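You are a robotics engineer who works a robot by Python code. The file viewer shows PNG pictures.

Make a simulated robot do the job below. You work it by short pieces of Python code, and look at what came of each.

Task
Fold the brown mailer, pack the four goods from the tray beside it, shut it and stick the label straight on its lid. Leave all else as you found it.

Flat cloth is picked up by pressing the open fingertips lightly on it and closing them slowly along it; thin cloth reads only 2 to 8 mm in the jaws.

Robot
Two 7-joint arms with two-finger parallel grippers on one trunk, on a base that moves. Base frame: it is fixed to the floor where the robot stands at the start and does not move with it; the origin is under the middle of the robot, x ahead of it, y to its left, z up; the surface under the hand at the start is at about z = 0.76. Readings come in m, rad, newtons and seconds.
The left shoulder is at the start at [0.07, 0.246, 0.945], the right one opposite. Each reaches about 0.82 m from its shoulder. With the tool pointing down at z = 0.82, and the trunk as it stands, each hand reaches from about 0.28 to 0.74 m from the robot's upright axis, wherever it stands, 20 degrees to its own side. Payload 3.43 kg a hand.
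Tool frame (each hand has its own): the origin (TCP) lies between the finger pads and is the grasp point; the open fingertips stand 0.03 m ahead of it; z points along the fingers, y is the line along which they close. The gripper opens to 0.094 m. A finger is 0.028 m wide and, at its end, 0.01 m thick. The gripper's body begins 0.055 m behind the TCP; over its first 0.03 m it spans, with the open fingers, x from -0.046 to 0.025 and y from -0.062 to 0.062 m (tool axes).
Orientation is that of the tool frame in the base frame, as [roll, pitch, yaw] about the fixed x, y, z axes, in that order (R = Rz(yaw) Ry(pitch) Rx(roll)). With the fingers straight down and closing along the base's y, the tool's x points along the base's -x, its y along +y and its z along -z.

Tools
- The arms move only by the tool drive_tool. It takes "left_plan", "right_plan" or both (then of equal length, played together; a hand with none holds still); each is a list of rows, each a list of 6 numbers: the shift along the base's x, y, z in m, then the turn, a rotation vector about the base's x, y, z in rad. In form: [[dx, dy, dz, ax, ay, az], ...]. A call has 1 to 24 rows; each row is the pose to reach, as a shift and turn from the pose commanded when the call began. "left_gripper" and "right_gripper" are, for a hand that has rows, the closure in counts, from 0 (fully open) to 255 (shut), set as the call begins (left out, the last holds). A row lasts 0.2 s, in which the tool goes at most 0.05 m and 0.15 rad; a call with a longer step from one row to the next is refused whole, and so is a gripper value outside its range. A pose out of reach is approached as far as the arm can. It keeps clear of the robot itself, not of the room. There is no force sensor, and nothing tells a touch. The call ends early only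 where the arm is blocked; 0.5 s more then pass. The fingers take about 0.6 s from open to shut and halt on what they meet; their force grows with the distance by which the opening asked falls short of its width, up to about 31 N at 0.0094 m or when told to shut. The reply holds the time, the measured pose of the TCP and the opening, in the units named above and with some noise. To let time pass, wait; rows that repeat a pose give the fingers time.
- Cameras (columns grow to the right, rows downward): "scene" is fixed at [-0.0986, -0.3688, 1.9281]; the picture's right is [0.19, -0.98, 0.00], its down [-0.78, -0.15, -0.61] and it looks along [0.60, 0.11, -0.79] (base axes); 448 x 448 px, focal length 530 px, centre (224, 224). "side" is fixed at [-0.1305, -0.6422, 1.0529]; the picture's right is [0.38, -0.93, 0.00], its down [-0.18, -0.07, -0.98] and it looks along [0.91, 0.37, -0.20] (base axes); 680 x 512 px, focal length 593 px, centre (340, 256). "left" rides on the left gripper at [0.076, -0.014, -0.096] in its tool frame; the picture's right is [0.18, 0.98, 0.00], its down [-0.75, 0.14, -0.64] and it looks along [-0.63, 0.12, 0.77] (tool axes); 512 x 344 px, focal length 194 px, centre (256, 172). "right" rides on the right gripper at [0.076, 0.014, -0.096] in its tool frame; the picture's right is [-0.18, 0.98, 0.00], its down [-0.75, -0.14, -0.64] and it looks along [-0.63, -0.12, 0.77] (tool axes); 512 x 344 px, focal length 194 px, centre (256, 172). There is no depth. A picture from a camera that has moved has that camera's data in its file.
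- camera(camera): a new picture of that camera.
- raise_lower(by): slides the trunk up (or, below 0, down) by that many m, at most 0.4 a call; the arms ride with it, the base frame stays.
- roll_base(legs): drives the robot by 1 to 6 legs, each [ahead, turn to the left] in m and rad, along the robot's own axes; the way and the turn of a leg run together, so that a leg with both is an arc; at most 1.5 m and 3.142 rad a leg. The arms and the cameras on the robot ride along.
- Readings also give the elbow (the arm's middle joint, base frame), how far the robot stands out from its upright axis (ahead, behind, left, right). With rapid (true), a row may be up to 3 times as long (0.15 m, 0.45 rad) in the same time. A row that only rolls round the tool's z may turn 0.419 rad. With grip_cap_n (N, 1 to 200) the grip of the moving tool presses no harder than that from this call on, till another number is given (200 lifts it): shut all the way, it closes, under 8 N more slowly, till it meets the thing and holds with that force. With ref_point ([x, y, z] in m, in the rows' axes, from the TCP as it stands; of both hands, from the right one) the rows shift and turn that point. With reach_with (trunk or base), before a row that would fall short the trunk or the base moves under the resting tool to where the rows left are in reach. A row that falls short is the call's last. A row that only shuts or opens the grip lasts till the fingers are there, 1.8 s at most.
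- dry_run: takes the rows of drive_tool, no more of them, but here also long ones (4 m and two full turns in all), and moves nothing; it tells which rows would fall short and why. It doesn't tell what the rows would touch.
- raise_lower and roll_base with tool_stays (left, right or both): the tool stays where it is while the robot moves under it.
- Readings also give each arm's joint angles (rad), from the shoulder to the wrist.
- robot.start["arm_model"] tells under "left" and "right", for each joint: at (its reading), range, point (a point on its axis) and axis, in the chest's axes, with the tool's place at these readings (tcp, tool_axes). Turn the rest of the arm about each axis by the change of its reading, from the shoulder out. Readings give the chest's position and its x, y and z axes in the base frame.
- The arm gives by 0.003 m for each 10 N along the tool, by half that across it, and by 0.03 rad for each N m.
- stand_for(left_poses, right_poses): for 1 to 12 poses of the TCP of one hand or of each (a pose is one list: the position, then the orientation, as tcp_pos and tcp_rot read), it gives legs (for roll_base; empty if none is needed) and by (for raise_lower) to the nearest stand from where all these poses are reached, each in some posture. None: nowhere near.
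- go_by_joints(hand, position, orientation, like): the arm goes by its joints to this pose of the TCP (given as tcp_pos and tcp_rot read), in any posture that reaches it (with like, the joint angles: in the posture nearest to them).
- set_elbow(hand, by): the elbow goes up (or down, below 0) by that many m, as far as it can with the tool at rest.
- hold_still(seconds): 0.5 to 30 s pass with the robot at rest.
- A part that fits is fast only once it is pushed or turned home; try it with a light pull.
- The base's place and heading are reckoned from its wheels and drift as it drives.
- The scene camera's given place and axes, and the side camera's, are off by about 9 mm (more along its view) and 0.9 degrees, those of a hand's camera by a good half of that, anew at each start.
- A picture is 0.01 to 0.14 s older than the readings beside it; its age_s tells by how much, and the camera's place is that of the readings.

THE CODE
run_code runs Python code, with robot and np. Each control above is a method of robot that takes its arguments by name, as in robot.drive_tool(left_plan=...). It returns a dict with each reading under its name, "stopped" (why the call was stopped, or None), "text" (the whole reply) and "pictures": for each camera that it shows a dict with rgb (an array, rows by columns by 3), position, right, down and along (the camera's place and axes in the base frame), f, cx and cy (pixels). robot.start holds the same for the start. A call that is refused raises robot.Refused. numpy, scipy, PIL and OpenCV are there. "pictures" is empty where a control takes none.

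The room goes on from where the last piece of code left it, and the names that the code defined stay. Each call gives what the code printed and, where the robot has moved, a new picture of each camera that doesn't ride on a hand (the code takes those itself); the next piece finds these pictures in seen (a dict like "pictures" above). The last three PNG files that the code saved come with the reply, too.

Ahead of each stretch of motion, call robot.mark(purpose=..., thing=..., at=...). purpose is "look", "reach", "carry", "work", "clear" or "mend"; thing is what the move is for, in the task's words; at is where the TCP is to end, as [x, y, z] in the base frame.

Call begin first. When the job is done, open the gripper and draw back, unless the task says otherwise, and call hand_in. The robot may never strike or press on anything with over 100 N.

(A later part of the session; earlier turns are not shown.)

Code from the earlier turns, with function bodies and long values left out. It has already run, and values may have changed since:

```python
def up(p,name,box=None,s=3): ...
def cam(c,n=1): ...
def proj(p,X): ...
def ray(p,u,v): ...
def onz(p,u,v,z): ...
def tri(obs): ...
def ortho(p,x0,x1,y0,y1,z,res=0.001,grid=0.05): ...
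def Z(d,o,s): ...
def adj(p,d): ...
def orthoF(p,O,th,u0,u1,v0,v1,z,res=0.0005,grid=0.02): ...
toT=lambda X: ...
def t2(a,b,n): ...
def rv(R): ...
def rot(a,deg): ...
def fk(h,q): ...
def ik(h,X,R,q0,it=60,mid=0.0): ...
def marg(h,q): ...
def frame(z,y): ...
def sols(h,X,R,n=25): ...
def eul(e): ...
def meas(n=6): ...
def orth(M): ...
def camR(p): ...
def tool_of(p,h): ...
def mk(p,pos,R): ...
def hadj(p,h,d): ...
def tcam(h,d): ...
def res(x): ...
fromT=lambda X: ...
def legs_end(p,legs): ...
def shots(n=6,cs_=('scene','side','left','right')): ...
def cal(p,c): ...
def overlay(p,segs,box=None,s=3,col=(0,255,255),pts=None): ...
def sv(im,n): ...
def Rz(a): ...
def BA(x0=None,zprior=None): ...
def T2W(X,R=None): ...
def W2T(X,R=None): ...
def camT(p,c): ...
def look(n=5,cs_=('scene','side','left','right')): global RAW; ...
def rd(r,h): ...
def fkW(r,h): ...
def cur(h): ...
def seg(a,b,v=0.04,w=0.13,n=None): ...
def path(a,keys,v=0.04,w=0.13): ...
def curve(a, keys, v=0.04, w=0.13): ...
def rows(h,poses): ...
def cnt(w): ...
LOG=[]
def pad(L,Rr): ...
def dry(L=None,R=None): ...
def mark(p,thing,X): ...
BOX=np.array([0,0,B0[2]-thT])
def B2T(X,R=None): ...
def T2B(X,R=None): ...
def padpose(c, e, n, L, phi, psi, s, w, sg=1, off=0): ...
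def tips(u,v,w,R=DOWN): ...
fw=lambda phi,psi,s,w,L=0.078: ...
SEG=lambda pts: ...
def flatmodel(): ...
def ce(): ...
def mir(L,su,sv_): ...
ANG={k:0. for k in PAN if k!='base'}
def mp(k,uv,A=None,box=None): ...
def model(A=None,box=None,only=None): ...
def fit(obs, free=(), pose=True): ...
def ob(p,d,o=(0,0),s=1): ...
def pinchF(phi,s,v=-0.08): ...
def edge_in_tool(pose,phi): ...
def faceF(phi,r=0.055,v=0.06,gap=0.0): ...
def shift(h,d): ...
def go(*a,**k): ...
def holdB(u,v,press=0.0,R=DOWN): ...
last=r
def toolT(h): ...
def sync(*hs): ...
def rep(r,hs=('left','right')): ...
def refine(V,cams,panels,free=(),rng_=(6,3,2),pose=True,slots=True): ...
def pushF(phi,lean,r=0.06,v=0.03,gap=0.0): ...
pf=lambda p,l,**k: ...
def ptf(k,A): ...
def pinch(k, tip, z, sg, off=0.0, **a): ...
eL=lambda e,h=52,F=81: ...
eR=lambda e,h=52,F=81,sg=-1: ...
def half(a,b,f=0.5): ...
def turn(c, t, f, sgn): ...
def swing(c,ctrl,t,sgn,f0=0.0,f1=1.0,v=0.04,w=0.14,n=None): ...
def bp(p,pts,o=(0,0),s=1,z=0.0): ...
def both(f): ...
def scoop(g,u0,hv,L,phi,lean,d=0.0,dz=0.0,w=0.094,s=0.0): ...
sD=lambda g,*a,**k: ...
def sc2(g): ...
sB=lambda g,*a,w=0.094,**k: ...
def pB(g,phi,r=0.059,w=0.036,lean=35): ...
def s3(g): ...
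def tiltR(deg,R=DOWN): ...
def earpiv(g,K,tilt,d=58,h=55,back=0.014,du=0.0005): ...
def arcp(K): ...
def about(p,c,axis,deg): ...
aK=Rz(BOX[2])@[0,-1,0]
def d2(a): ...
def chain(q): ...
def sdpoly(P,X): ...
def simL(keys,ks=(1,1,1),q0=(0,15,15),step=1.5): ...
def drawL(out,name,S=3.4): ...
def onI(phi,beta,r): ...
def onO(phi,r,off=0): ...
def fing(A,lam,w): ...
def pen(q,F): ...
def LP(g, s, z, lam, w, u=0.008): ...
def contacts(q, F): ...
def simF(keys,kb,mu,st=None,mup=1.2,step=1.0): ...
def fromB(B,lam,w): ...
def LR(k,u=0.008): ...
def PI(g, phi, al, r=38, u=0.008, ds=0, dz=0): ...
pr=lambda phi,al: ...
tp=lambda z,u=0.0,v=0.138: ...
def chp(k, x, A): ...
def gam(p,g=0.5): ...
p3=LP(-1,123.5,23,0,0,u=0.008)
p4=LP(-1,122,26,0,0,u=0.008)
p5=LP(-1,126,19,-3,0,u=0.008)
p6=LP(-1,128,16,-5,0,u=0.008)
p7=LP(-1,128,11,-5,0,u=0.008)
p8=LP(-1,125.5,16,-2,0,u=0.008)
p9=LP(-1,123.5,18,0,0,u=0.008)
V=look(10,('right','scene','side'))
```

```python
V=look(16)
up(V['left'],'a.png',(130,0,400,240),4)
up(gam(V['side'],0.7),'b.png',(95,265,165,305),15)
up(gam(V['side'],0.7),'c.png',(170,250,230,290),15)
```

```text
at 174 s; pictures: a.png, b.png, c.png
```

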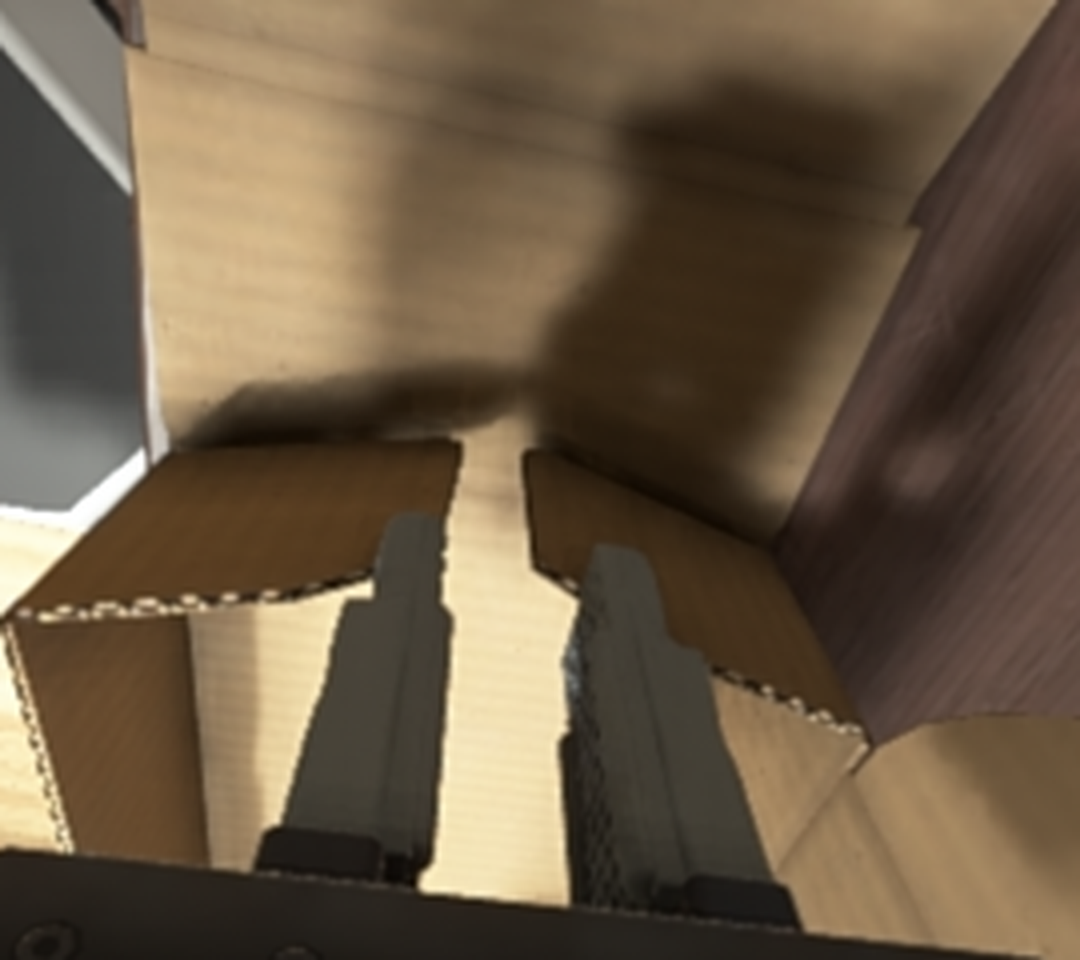

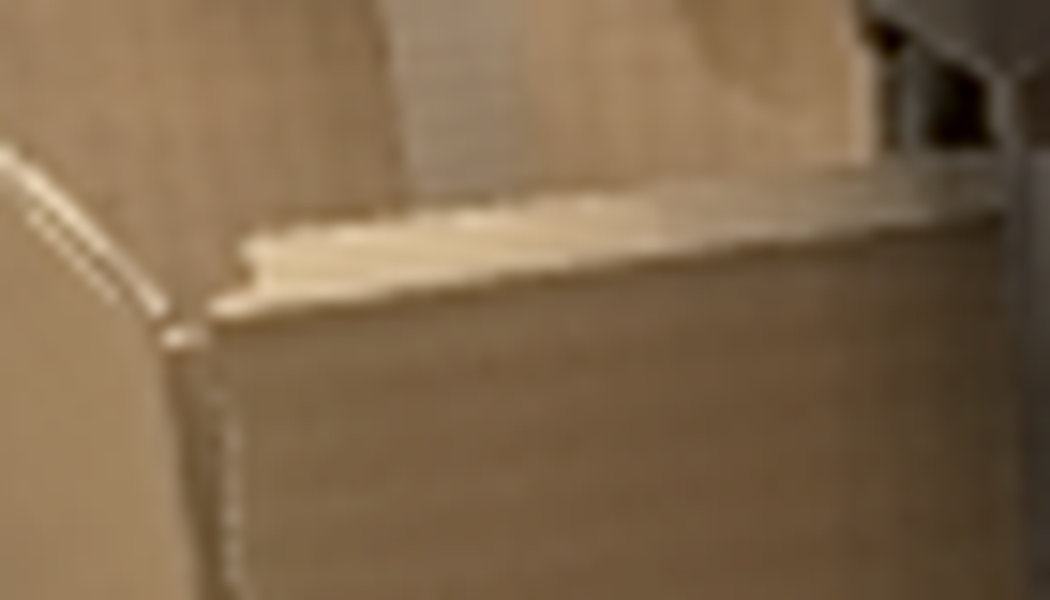

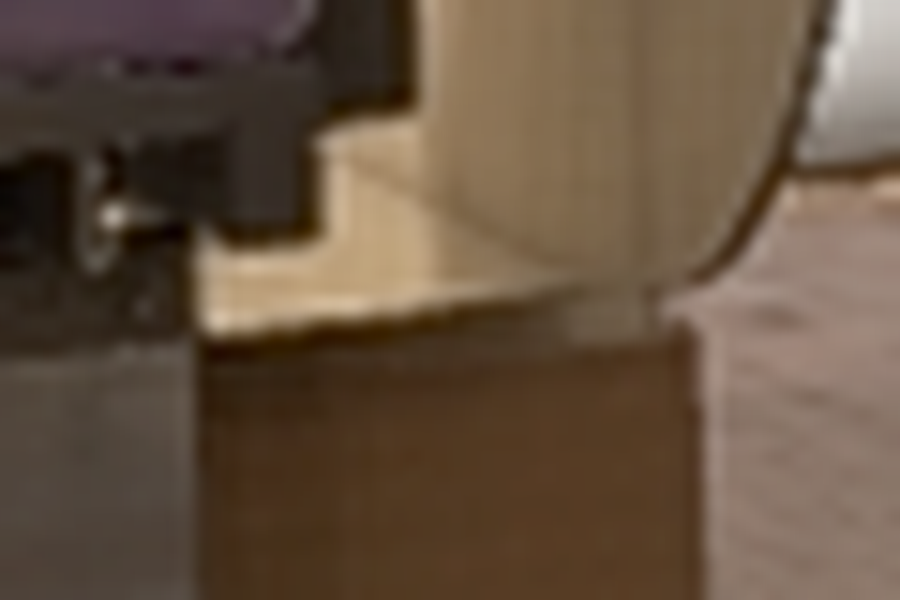

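```python
o=ob(V['left'],{('oL',(-82.3,204)):(123,46),('oL',(82.3,204)):(922,228),('oL',(82.3,124.5)):(780,538)},(130,0),4)+ob(V['side'],{('oR',(-82.3,-124.5)):(261,692),('oR',(82.3,-124.5)):(886,590)},(70,220),6)
fit(o)
o=ob(V['left'],{('F',(-158.7,121.8)):(8,618),('eFL',(-83,198.4)):(461,443),('eKL',(83,198.4)):(523,452),('eKL',(141.8,198.4)):(533,568),('K',(160.5,121.8)):(868,738)},(130,0),4)
fit(o,free=['F','K','eFL','eKL'],pose=False)
rep(last)
sv(overlay(V['left'],model(),(130,0,400,240),4),'c.png')
for k in ('eFL','eKL'): print(k,[chp(k,x,ANG).round(1).tolist() for x in (0,6,12)])
```

```text
BOX [-0.048   0.0195] 3.14 {} res [0.3, -0.3, -0.1, -0.3, -1.6, 2.5, 0.3, -1.1, 0.1, -1.6]
BOX [-0.048   0.0195] 3.14 {'F': np.float64(85.7), 'K': np.float64(88.8), 'eFL': np.float64(74.0), 'eKL': np.float64(74.2)} res [-0.3, 2.4, 1.4, -0.1, -0.8, -1.3, -0.0, 0.5, -0.1, 3.5]
left: B[  3.2 139.7  98.4] err[-1.8  3.5  5.1] rd[-1.1  0.5  4.1] deg[-0.  -0.5  0.4] w=0.0257 q=[1.92, 0.55, 0.71, 1.86, -1.16, -1.0, -0.19] elb=[-0.21  0.37  1.26]
right: B[   4.8 -123.9   45.5] err[-2.4 -0.2 -2.5] rd[-3.2 -0.7 -1.6] deg[-0.1  0.1  0.2] w=0.0324 q=[2.05, -0.25, 0.22, 1.68, -0.12, -0.42, 0.65] elb=[-0.16 -0.18  1.3 ]
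eFL [[-11.3, 141.8, 65.4], [-16.7, 140.3, 67.6], [-22.0, 138.8, 69.8]]
eKL [[7.8, 141.5, 61.6], [13.0, 140.0, 64.1], [18.3, 138.5, 66.6]]
at 174 s; pictures: c.png
```

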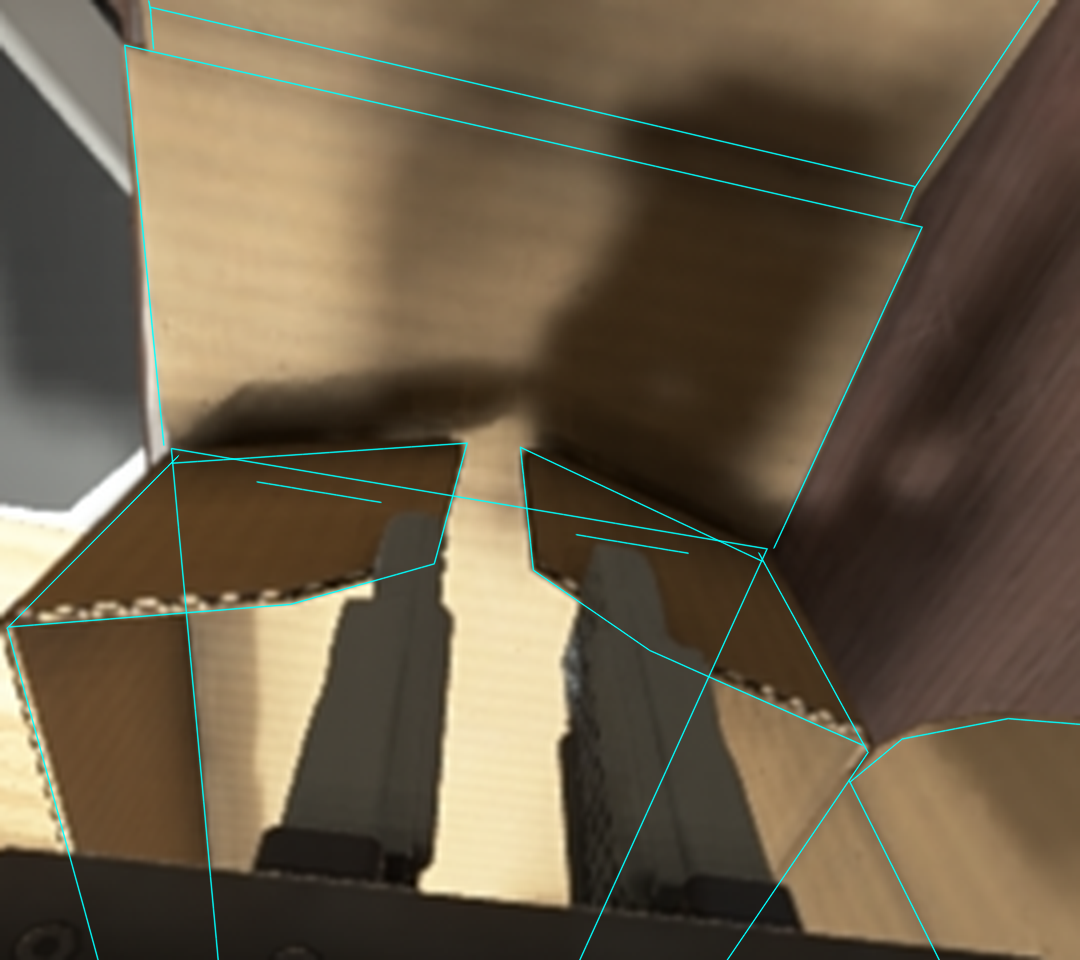

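```python
cl=cur('left'); l2=about(cl,B2T([0.022,0.138,0.064]),aK,5); l2=(l2[0]+Rz(BOX[2])@[0.002,0,0],l2[1])
p5=LP(-1,125,24,-3,0,u=0.010); p6=LP(-1,127,28,-5,0,u=0.010)
go(seg(cl,l2,n=2),[p5,p6],lw=0.0215,quiet=True)
go(None,[p6,p6,p6,p6],rw=0.0,grip_cap_n=14)
go(None,[LP(-1,127.3,z,-5,0,u=0.010) for z in (23,18,13,11)])
V=look(12)
up(gam(V['right'],0.45),'a.png',(200,0,300,150),7)
up(gam(V['side'],0.7),'b.png',(95,265,165,305),15)
sv(overlay(V['left'],model(),(130,0,400,240),4),'c.png')
```

```text
t 176.2 chest z 1.1933
left: B[  1.3 137.7  95. ] err[-3.1  1.3  3.3] rd[-0.5 -0.5  4.5] deg[-0.1 -0.5  0.3] w=0.0206 q=[1.96, 0.55, 0.67, 1.92, -1.32, -0.92, -0.08] elb=[-0.21  0.37  1.27]
right: B[   7.7 -125.3   55.7] err[-2.2 -1.  -2.2] rd[-2.  -0.5 -2.4] deg[0.8 0.1 0.2] w=0.0165 q=[2.09, -0.29, 0.23, 1.68, -0.19, -0.51, 0.8] elb=[-0.17 -0.17  1.31]
t 178.3 chest z 1.1961
left: B[  1.5 135.5  95.4] err[-2.7 -0.9  3.7] rd[-2.1 -1.9  5.6] deg[-0.2 -0.4  0.3] w=0.0221 q=[1.95, 0.55, 0.68, 1.92, -1.32, -0.92, -0.08] elb=[-0.21  0.37  1.27]
right: B[   8.1 -125.9   44.7] err[-1.9 -1.3  3.8] rd[-1.1 -2.6  3.8] deg[ 0.9  0.2 -0. ] w=0.0154 q=[2.03, -0.24, 0.26, 1.65, -0.33, -0.51, 0.89] elb=[-0.16 -0.18  1.29]
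at 178 s; pictures: scene, side, a.png, b.png, c.png
```

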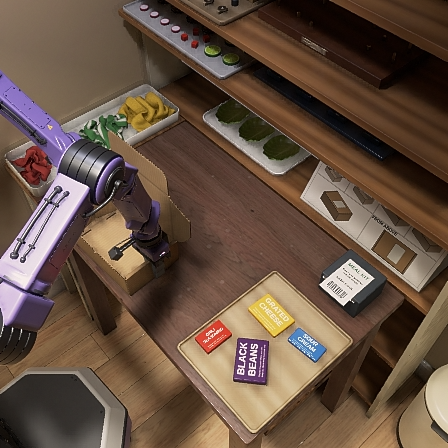

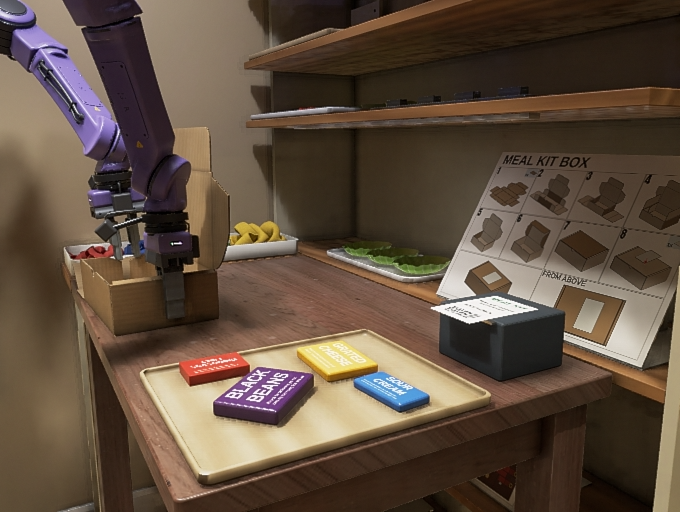

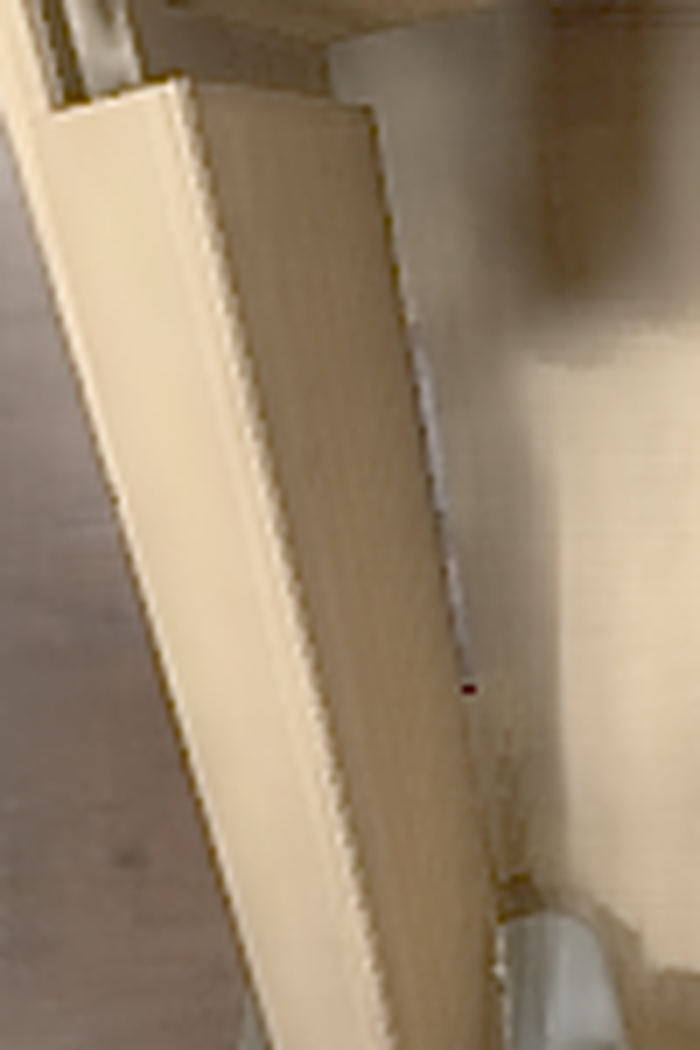

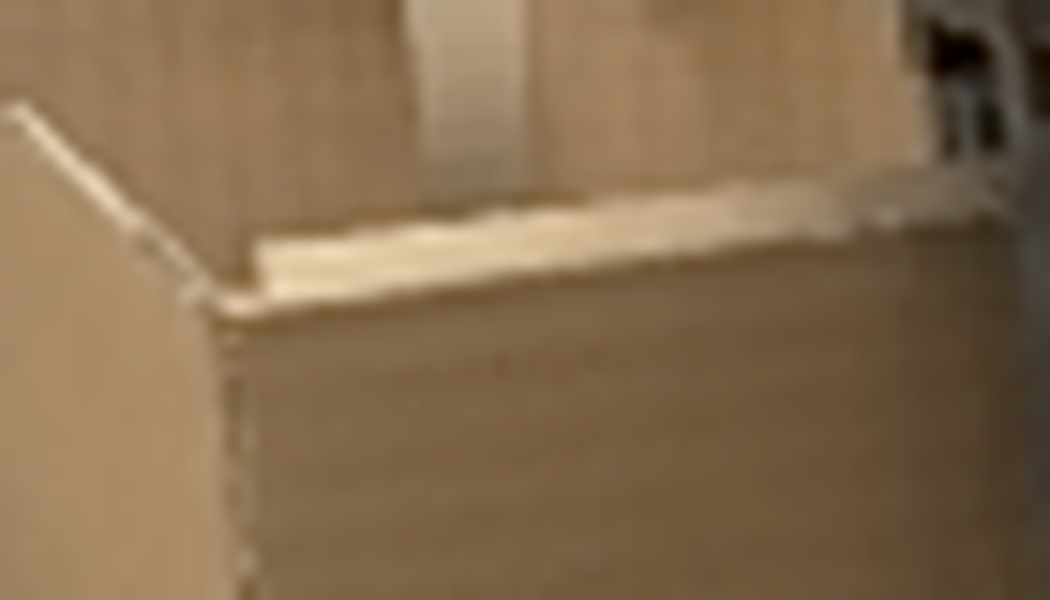

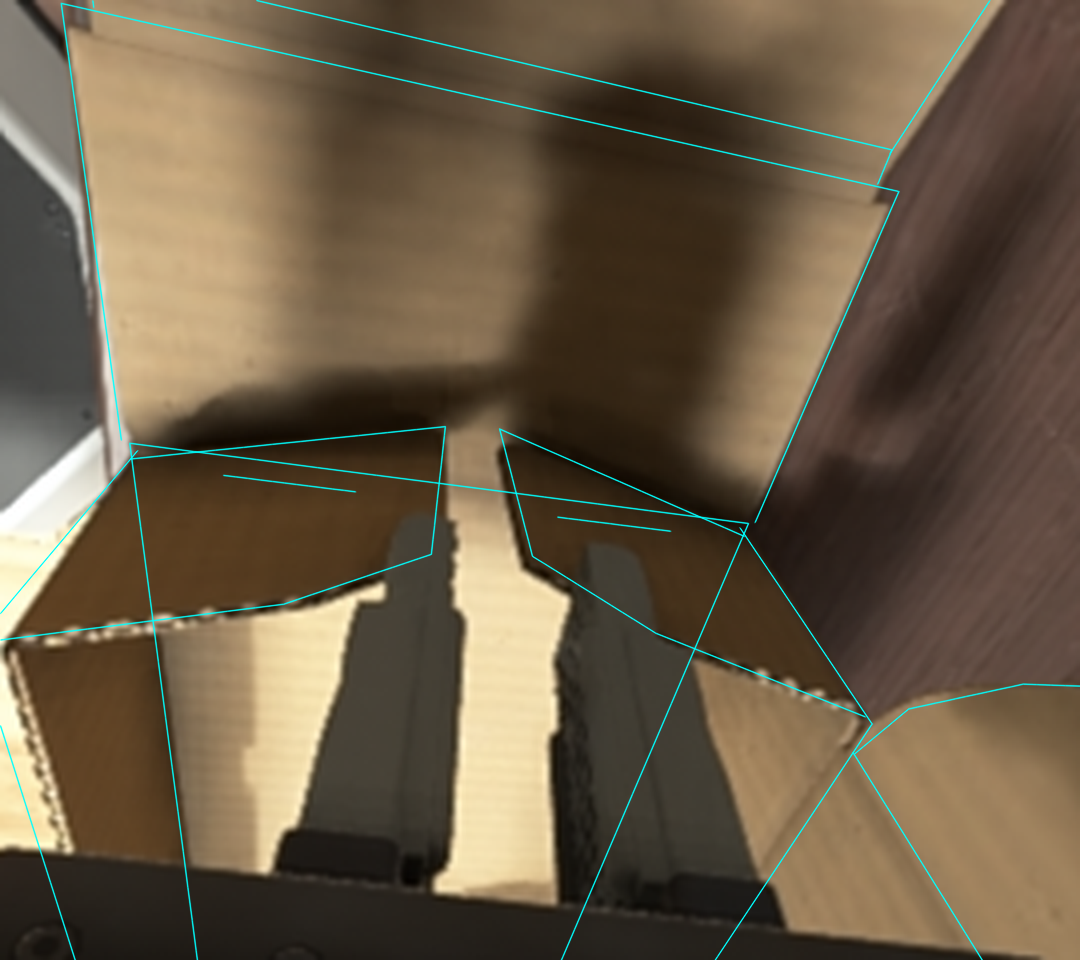

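```python
go(None,[LP(-1,128,z,-5,0,u=0.010) for z in (8,5,2)],rw=0.0,grip_cap_n=26)
V=look(8,('side',)); up(gam(V['side'],0.7),'b.png',(95,265,165,305),15)
go(None,[LP(-1,128,13,-5,0,u=0.010)],quiet=True,grip_cap_n=200)
go(None,[LP(-1,126.5,15,-2,0,u=0.010),LP(-1,125,17,0,0,u=0.010)],rw=0.030)
V=look(10)
up(gam(V['right'],0.5),'a.png',(180,0,340,200),5)
up(gam(V['side'],0.7),'c.png',(95,265,165,305),15)
```

```text
t 179.3 chest z 1.1955
left: B[  0.3 135.7  96.4] err[-4.  -0.7  4.8] rd[-3.1 -1.2  4.5] deg[-0.1 -0.6  0.3] w=0.0215 q=[1.95, 0.55, 0.67, 1.92, -1.32, -0.92, -0.08] elb=[-0.2   0.37  1.27]
right: B[   7.9 -125.3   42.1] err[-2.1 -0.1 10.2] rd[-1.7 -0.7 10.4] deg[ 2.  -0.1  0. ] w=0.0143 q=[2.02, -0.23, 0.26, 1.64, -0.33, -0.49, 0.87] elb=[-0.15 -0.19  1.29]
t 181.5 chest z 1.1943
left: B[  1.  138.1  95.6] err[-3.4  1.7  3.9] rd[-3.1 -0.9  4.6] deg[-0.2 -0.4  0.5] w=0.0214 q=[1.96, 0.55, 0.67, 1.92, -1.32, -0.92, -0.08] elb=[-0.21  0.37  1.27]
right: B[   8.1 -125.5   43.6] err[-1.9 -0.6 -3.4] rd[-2.6 -2.4 -1.7] deg[-0.3  0.1  0.1] w=0.0304 q=[2.03, -0.17, 0.27, 1.67, -0.34, -0.46, 0.82] elb=[-0.15 -0.2   1.29]
at 181 s; pictures: scene, side, b.png, a.png, c.png
```

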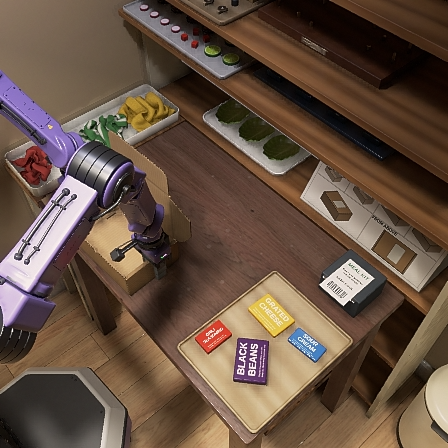

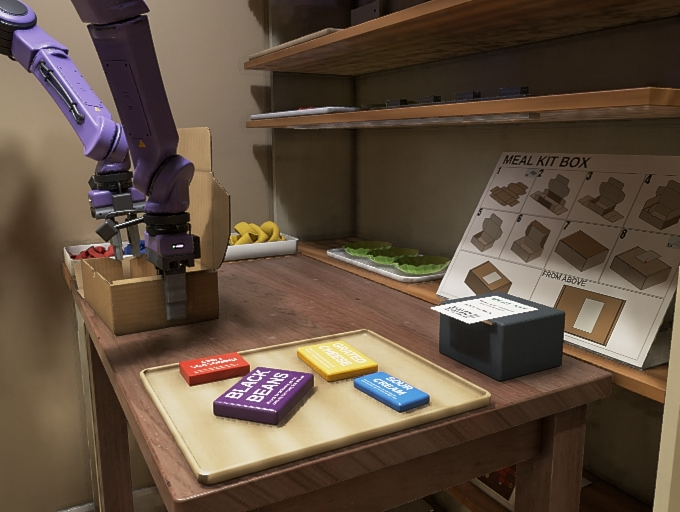

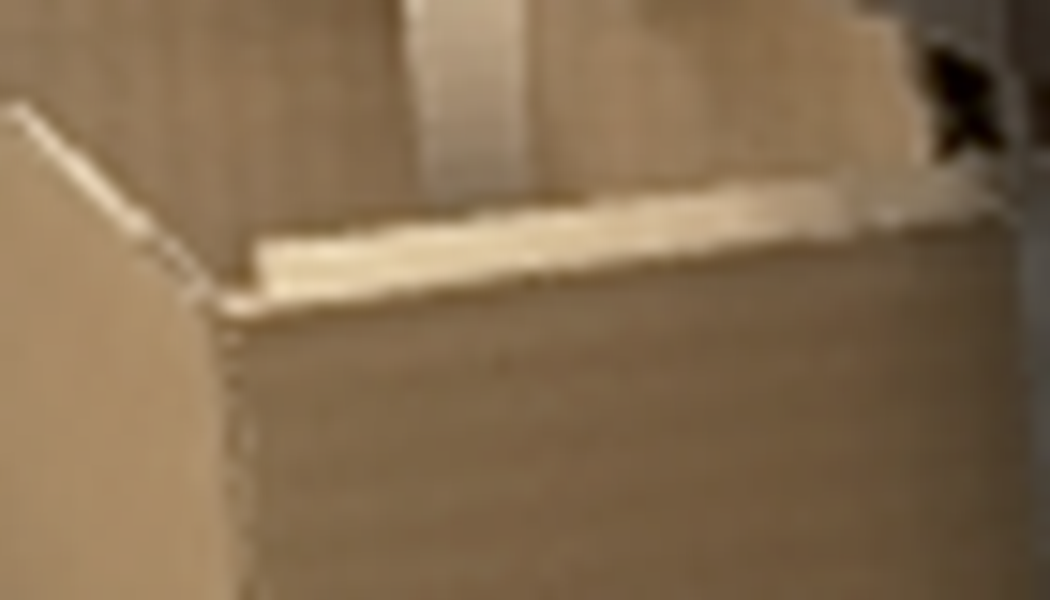

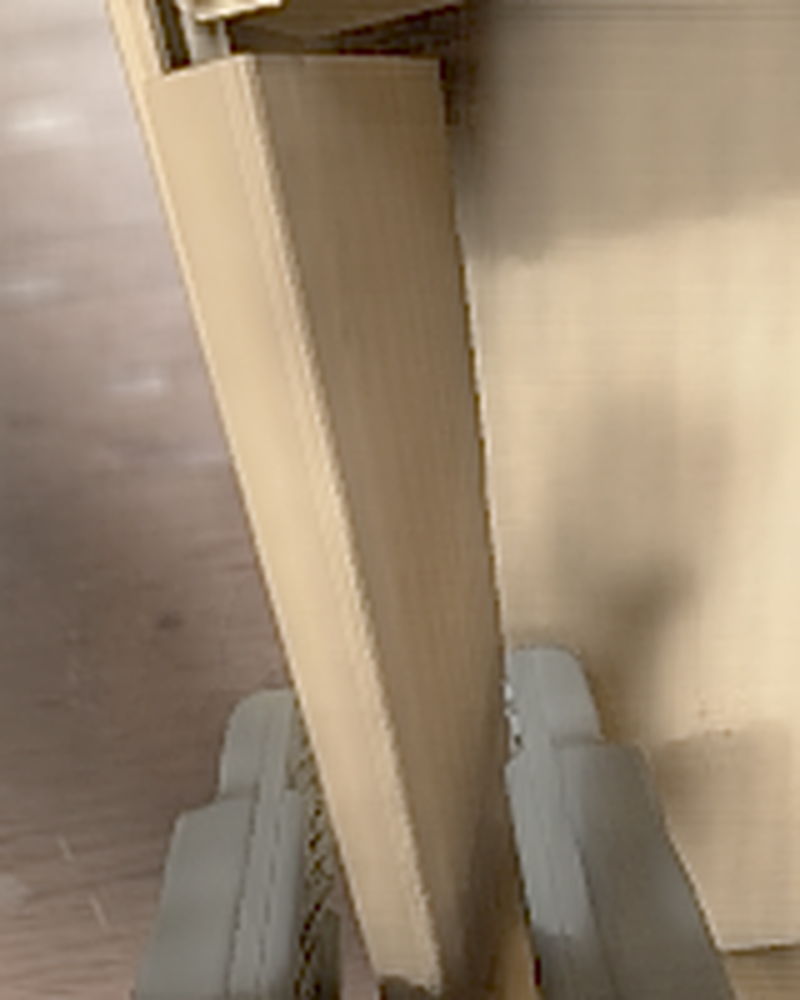

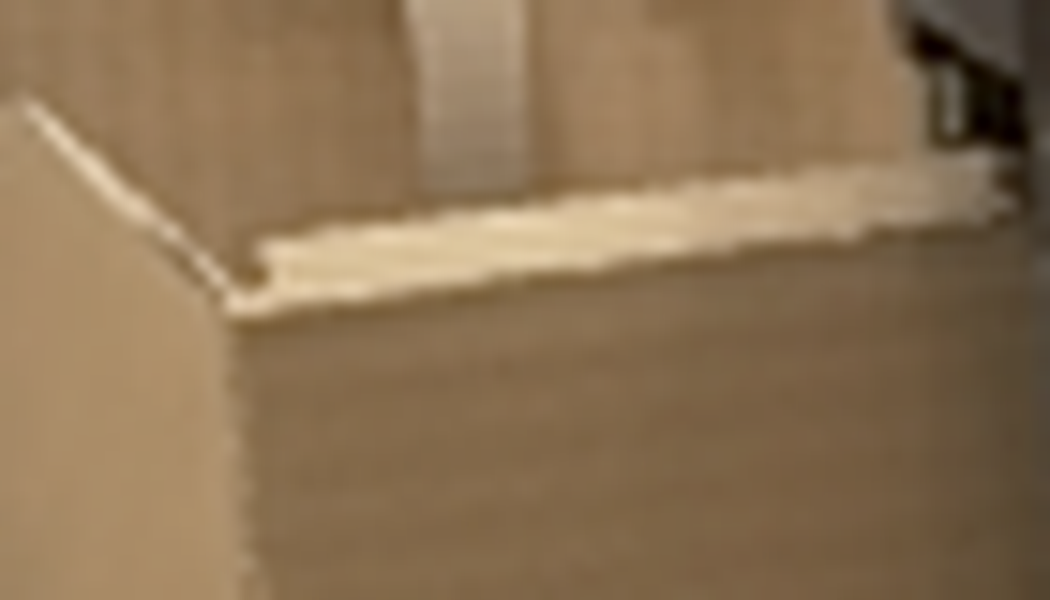

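```python
V=look(24)
up(gam(V['right'],0.6),'a.png',(250,30,300,130),10)
up(V['side'],'b.png',(540,40,680,240),5)
up(V['scene'],'c.png',(290,140,448,300),6)
```

```text
at 181 s; pictures: a.png, b.png, c.png
```

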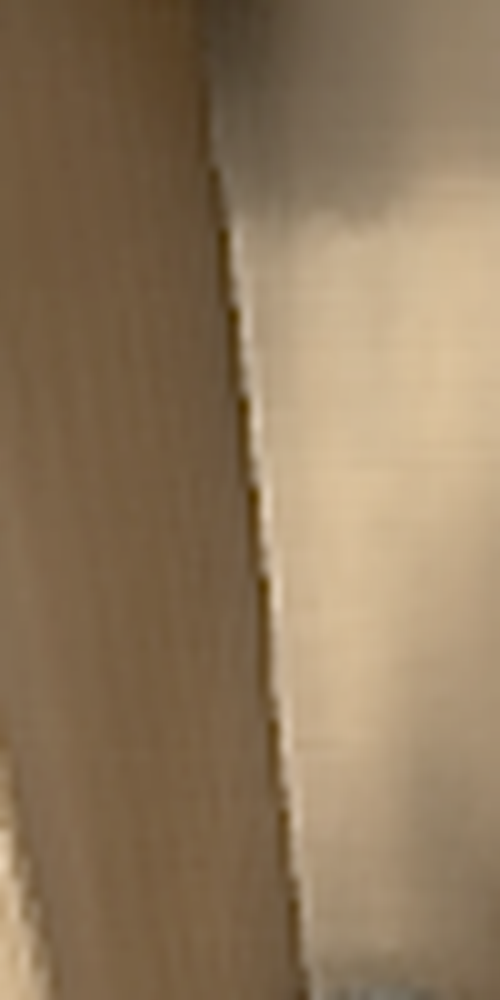

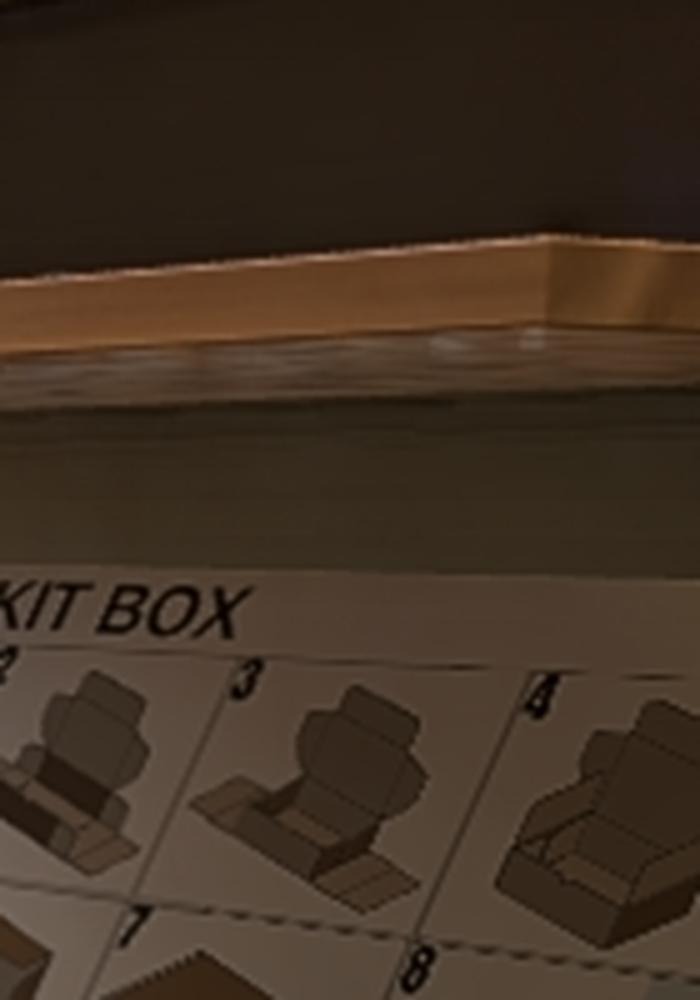

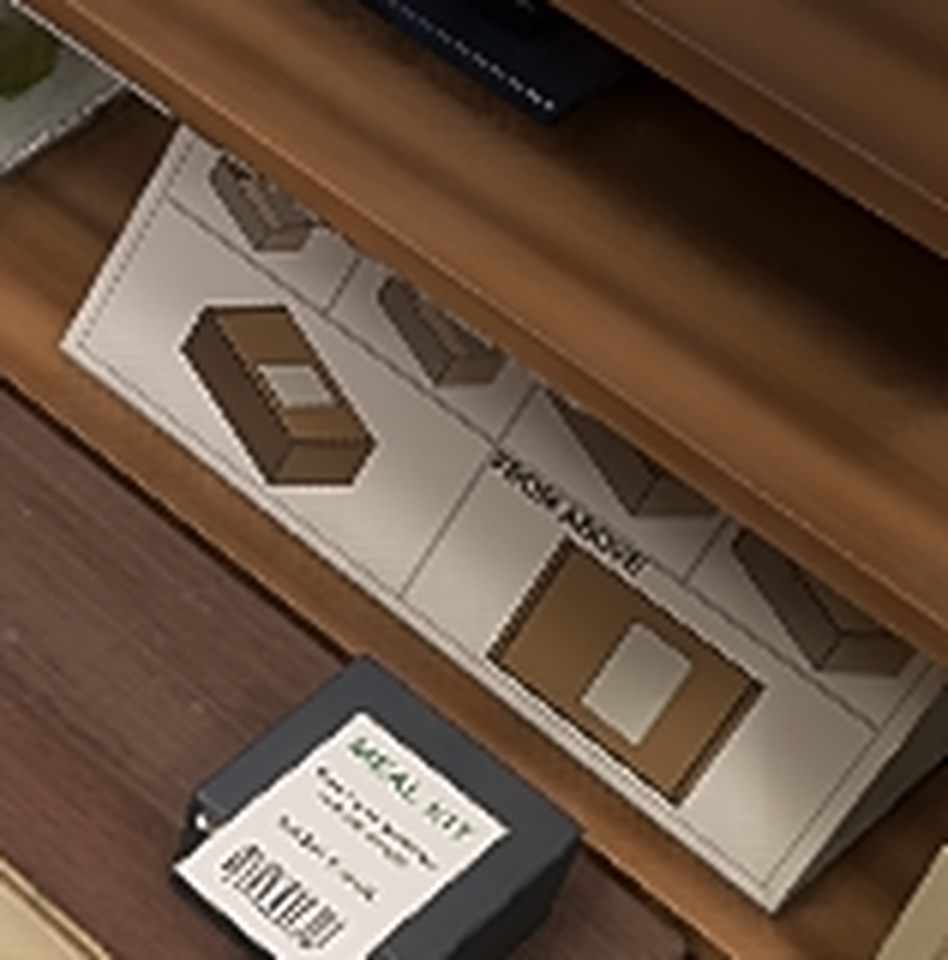

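```python
def LT(g,s,z,lam,tau,u):
    p=LP(g,s,z,lam,0,u); return about(p,B2T([u,g*s/1000,z/1000]),aK,-tau)
aK=Rz(BOX[2])@[0,-1,0]
tgt=LT(-1,127,20,-4,15,-0.050)
Rr=seg(cur('right'),tgt,v=0.018,w=0.08); print(len(Rr),(T2B(tgt[0])*1000).round(1),tgt[1][:,2].round(2))
dry(None,Rr+[LT(-1,128,-5,-4,15,-0.050)])
def strip(p,x0,x1,y0,y1):
    # upper and lower edge of the bright bridge strip, column means after shearing along the wall
    g=p['rgb'].astype(float).mean(2); sl=-0.115; prof=np.mean([np.interp(np.arange(y0,y1,0.25)+sl*(x-x0),np.arange(g.shape[0]),g[:,x]) for x in range(x0,x1)],0)
    d=np.gradient(prof); y=np.arange(y0,y1,0.25); a,b=d.argmax(),d.argmin()
    c=lambda i,s:(y[i-5:i+6]*np.maximum(s*d[i-5:i+6],0)).sum()/np.maximum(s*d[i-5:i+6],0).sum()
    return round(c(a,1),2),round(c(b,-1),2),round(c(b,-1)-c(a,1),2)
print(strip(V['side'],114,120,274,292),strip(V['side'],124,138,273,291))
```

```text
4 [ -42.3 -124.9   48.9] [-0.25 -0.08 -0.96]
5 rows: every row is in reach
(np.float64(280.22), np.float64(284.95), np.float64(4.73)) (np.float64(278.9), np.float64(283.39), np.float64(4.49))
at 181 s; pictures: scene, side
```

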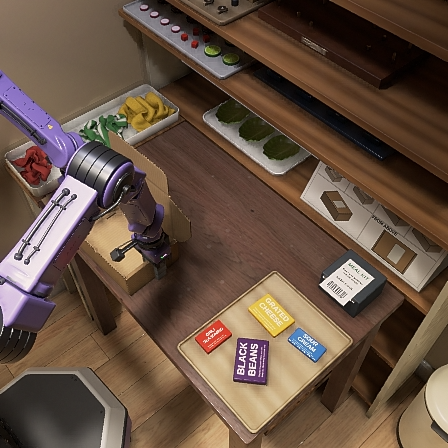

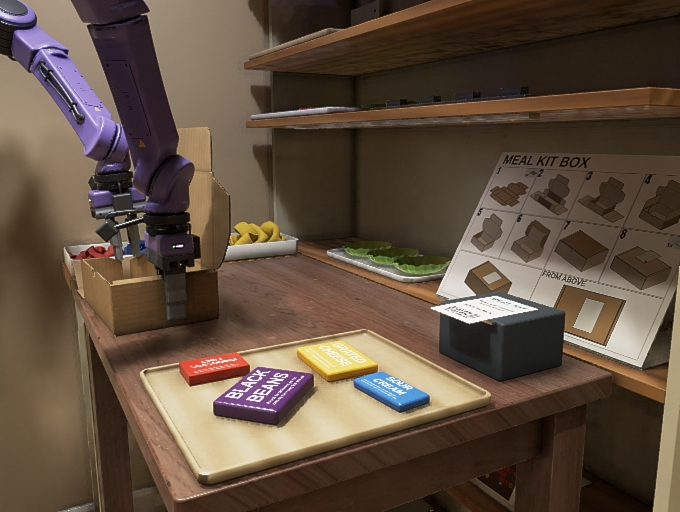

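```python
import inspect
V=look('a',['scene','side','left','right']) if False else None
```

```text
at 181 s; pictures: none, as the robot has not moved
```

```python
V=look(5)
up(V['scene'],'s.png',(120,130,400,380),4)
up(V['side'],'d.png',(20,150,340,400),3.5)
up(V['right'],'r.png',None,2.2)
rep(last)
print(ANG,BOX)
```

```text
left: B[  1.  138.1  95.6] err[-3.4  1.7  3.9] rd[-3.1 -0.9  4.6] deg[-0.2 -0.4  0.5] w=0.0214 q=[1.96, 0.55, 0.67, 1.92, -1.32, -0.92, -0.08] elb=[-0.21  0.37  1.27]
right: B[   8.1 -125.5   43.6] err[-1.9 -0.6 -3.4] rd[-2.6 -2.4 -1.7] deg[-0.3  0.1  0.1] w=0.0304 q=[2.03, -0.17, 0.27, 1.67, -0.34, -0.46, 0.82] elb=[-0.15 -0.2   1.29]
{'F': np.float64(85.7387154593196), 'K': np.float64(88.80928804620304), 'lid': 0, 'tuck': 0.0, 'eFL': np.float64(73.96886212574562), 'eKL': np.float64(74.16964528753161), 'dL': 0.0, 'oL': 0.0, 'bL': 0.0, 'iL': 30, 'eFR': 90, 'eKR': 90, 'dR': 0.0, 'oR': 90, 'bR': 90, 'iR': 90} [-0.04800734  0.0194564   0.05479918]
at 181 s; pictures: s.png, d.png, r.png
```

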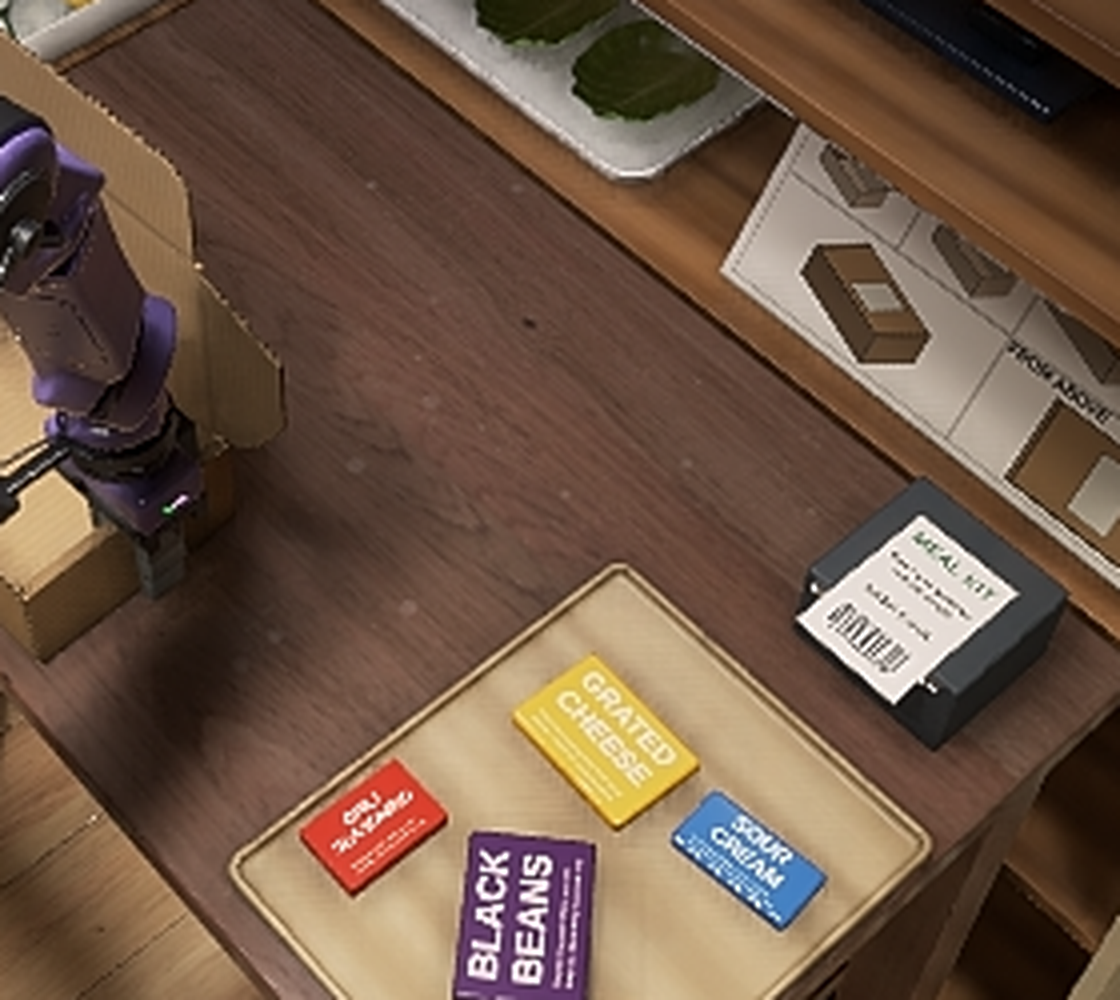

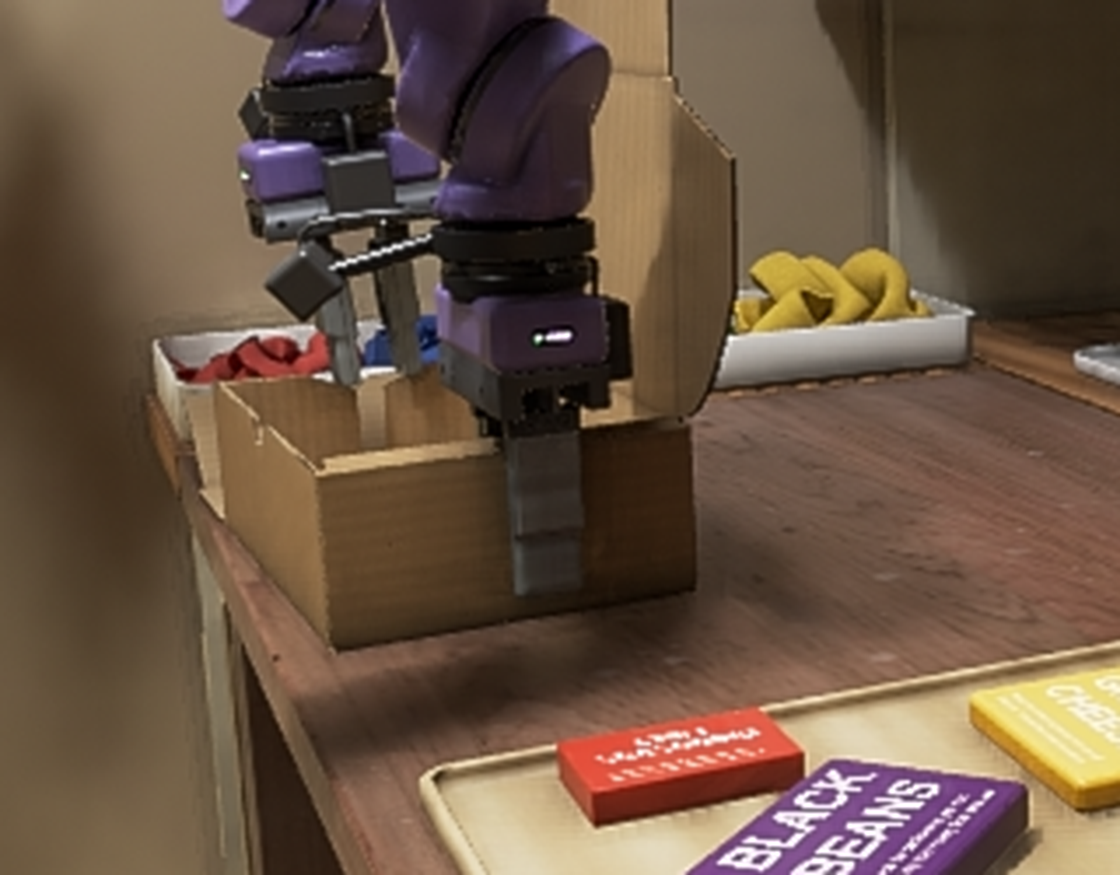

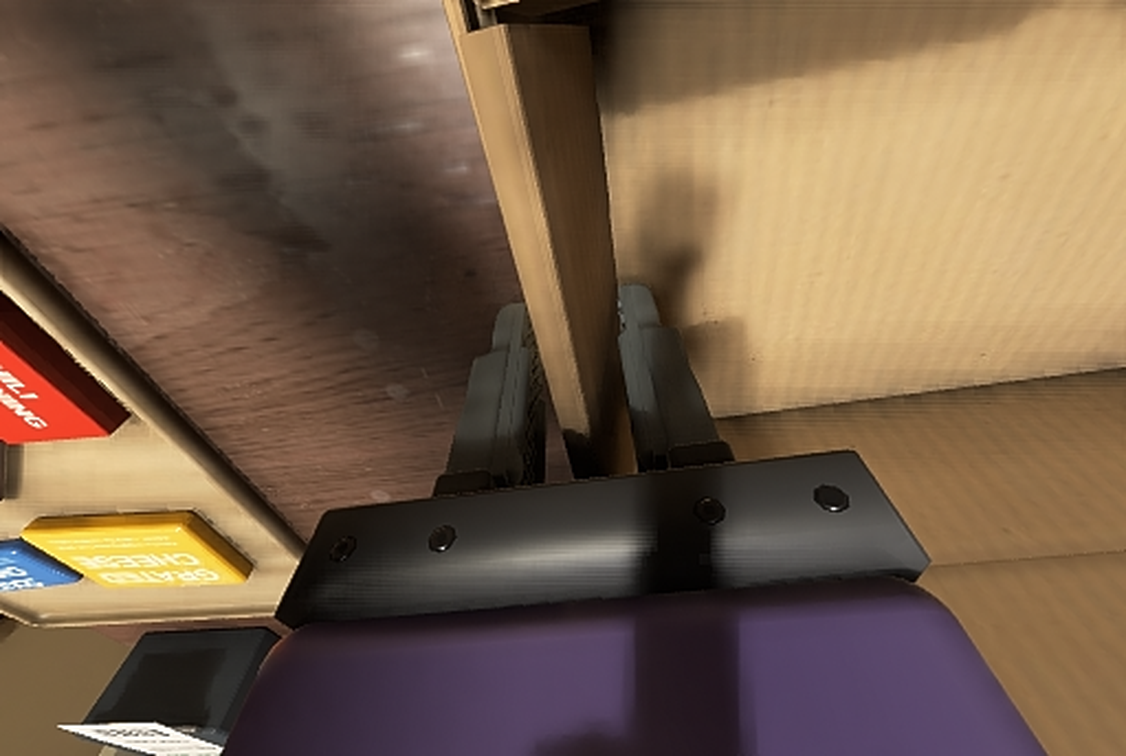

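```python
V=look(12,('left','right'))
up(V['left'],'l.png',None,2.2)
up(V['right'],'r.png',(180,0,340,230),5)
for r in LOG[-26:]:
    X=T2B(W2T(rd(r,'right')[0]))*1000
    print(r['time_s'],X.round(1),r['right_width'],np.round(r['right_tcp_rot'],3))
p=V['right']
print('cam',T2B(p['position'])*1000)
```

```text
143.3 [   1.  -146.5  100.9] 0.0476 [2.268 0.006 2.506]
145.5 [   1.  -227.4   58.8] 0.0476 [1.881 0.003 2.506]
148.0 [  -0.  -191.9   81.8] 0.0617 [1.866 0.    2.505]
150.8 [  10.4 -113.4  111.7] 0.0478 [2.953 0.005 2.511]
152.1 [   8.9 -118.7  101.8] 0.0481 [ 2.687e+00 -1.000e-03  2.513e+00]
155.7 [   8.  -119.3  100.2] 0.0478 [ 2.691 -0.003  2.515]
156.8 [   8.1 -119.9   99.2] 0.0481 [ 2.688e+00 -1.000e-03  2.513e+00]
157.6 [   6.1 -120.2   99.4] 0.0479 [ 2.692 -0.004  2.516]
158.3 [   6.3 -119.7   99.7] 0.0482 [ 2.689 -0.005  2.516]
159.2 [   6.6 -118.5  100.3] 0.0478 [ 2.689 -0.005  2.516]
161.4 [   7.6 -119.6  100.1] 0.0477 [ 2.691 -0.005  2.516]
163.3 [   7.6 -108.1   94.1] 0.0479 [ 2.938 -0.005  2.535]
164.7 [   6.  -108.6   65.1] 0.0474 [3.055 0.    2.537]
166.6 [   6.6 -116.6   58. ] 0.0284 [ 3.095 -0.005  2.537]
167.9 [   7.3 -122.5   55.8] 0.0133 [-3.139 -0.004  2.536]
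169.4 [   7.3 -123.    55.6] 0.0127 [-3.139 -0.004  2.536]
170.5 [   6.1 -120.2   53.3] 0.0277 [-3.140e+00 -1.000e-03  2.538e+00]
171.3 [   6.5 -122.7   45.4] 0.0278 [-3.056 -0.008  2.536]
172.7 [   6.3 -123.4   42. ] 0.0144 [-3.086e+00 -2.000e-03  2.537e+00]
173.5 [   4.4 -122.7   46.4] 0.0324 [-3.141e+00 -3.000e-03  2.538e+00]
174.4 [   8.7 -122.8   56. ] 0.0328 [-3.048  0.     2.545]
176.2 [   8.4 -123.1   55.5] 0.0165 [-3.062e+00  1.000e-03  2.543e+00]
178.3 [   9.2 -125.5   44.7] 0.0154 [-3.071e+00 -2.000e-03  2.544e+00]
179.3 [   8.7 -124.2   42.3] 0.0143 [-3.09   0.004  2.543]
179.9 [   8.5 -124.2   42.3] 0.0141 [-3.088  0.004  2.542]
181.5 [   7.6 -125.6   45.3] 0.0304 [-3.139e+00 -2.000e-03  2.545e+00]
cam [ -75.06635507 -115.09581668  142.24433342]
at 181 s; pictures: l.png, r.png
```

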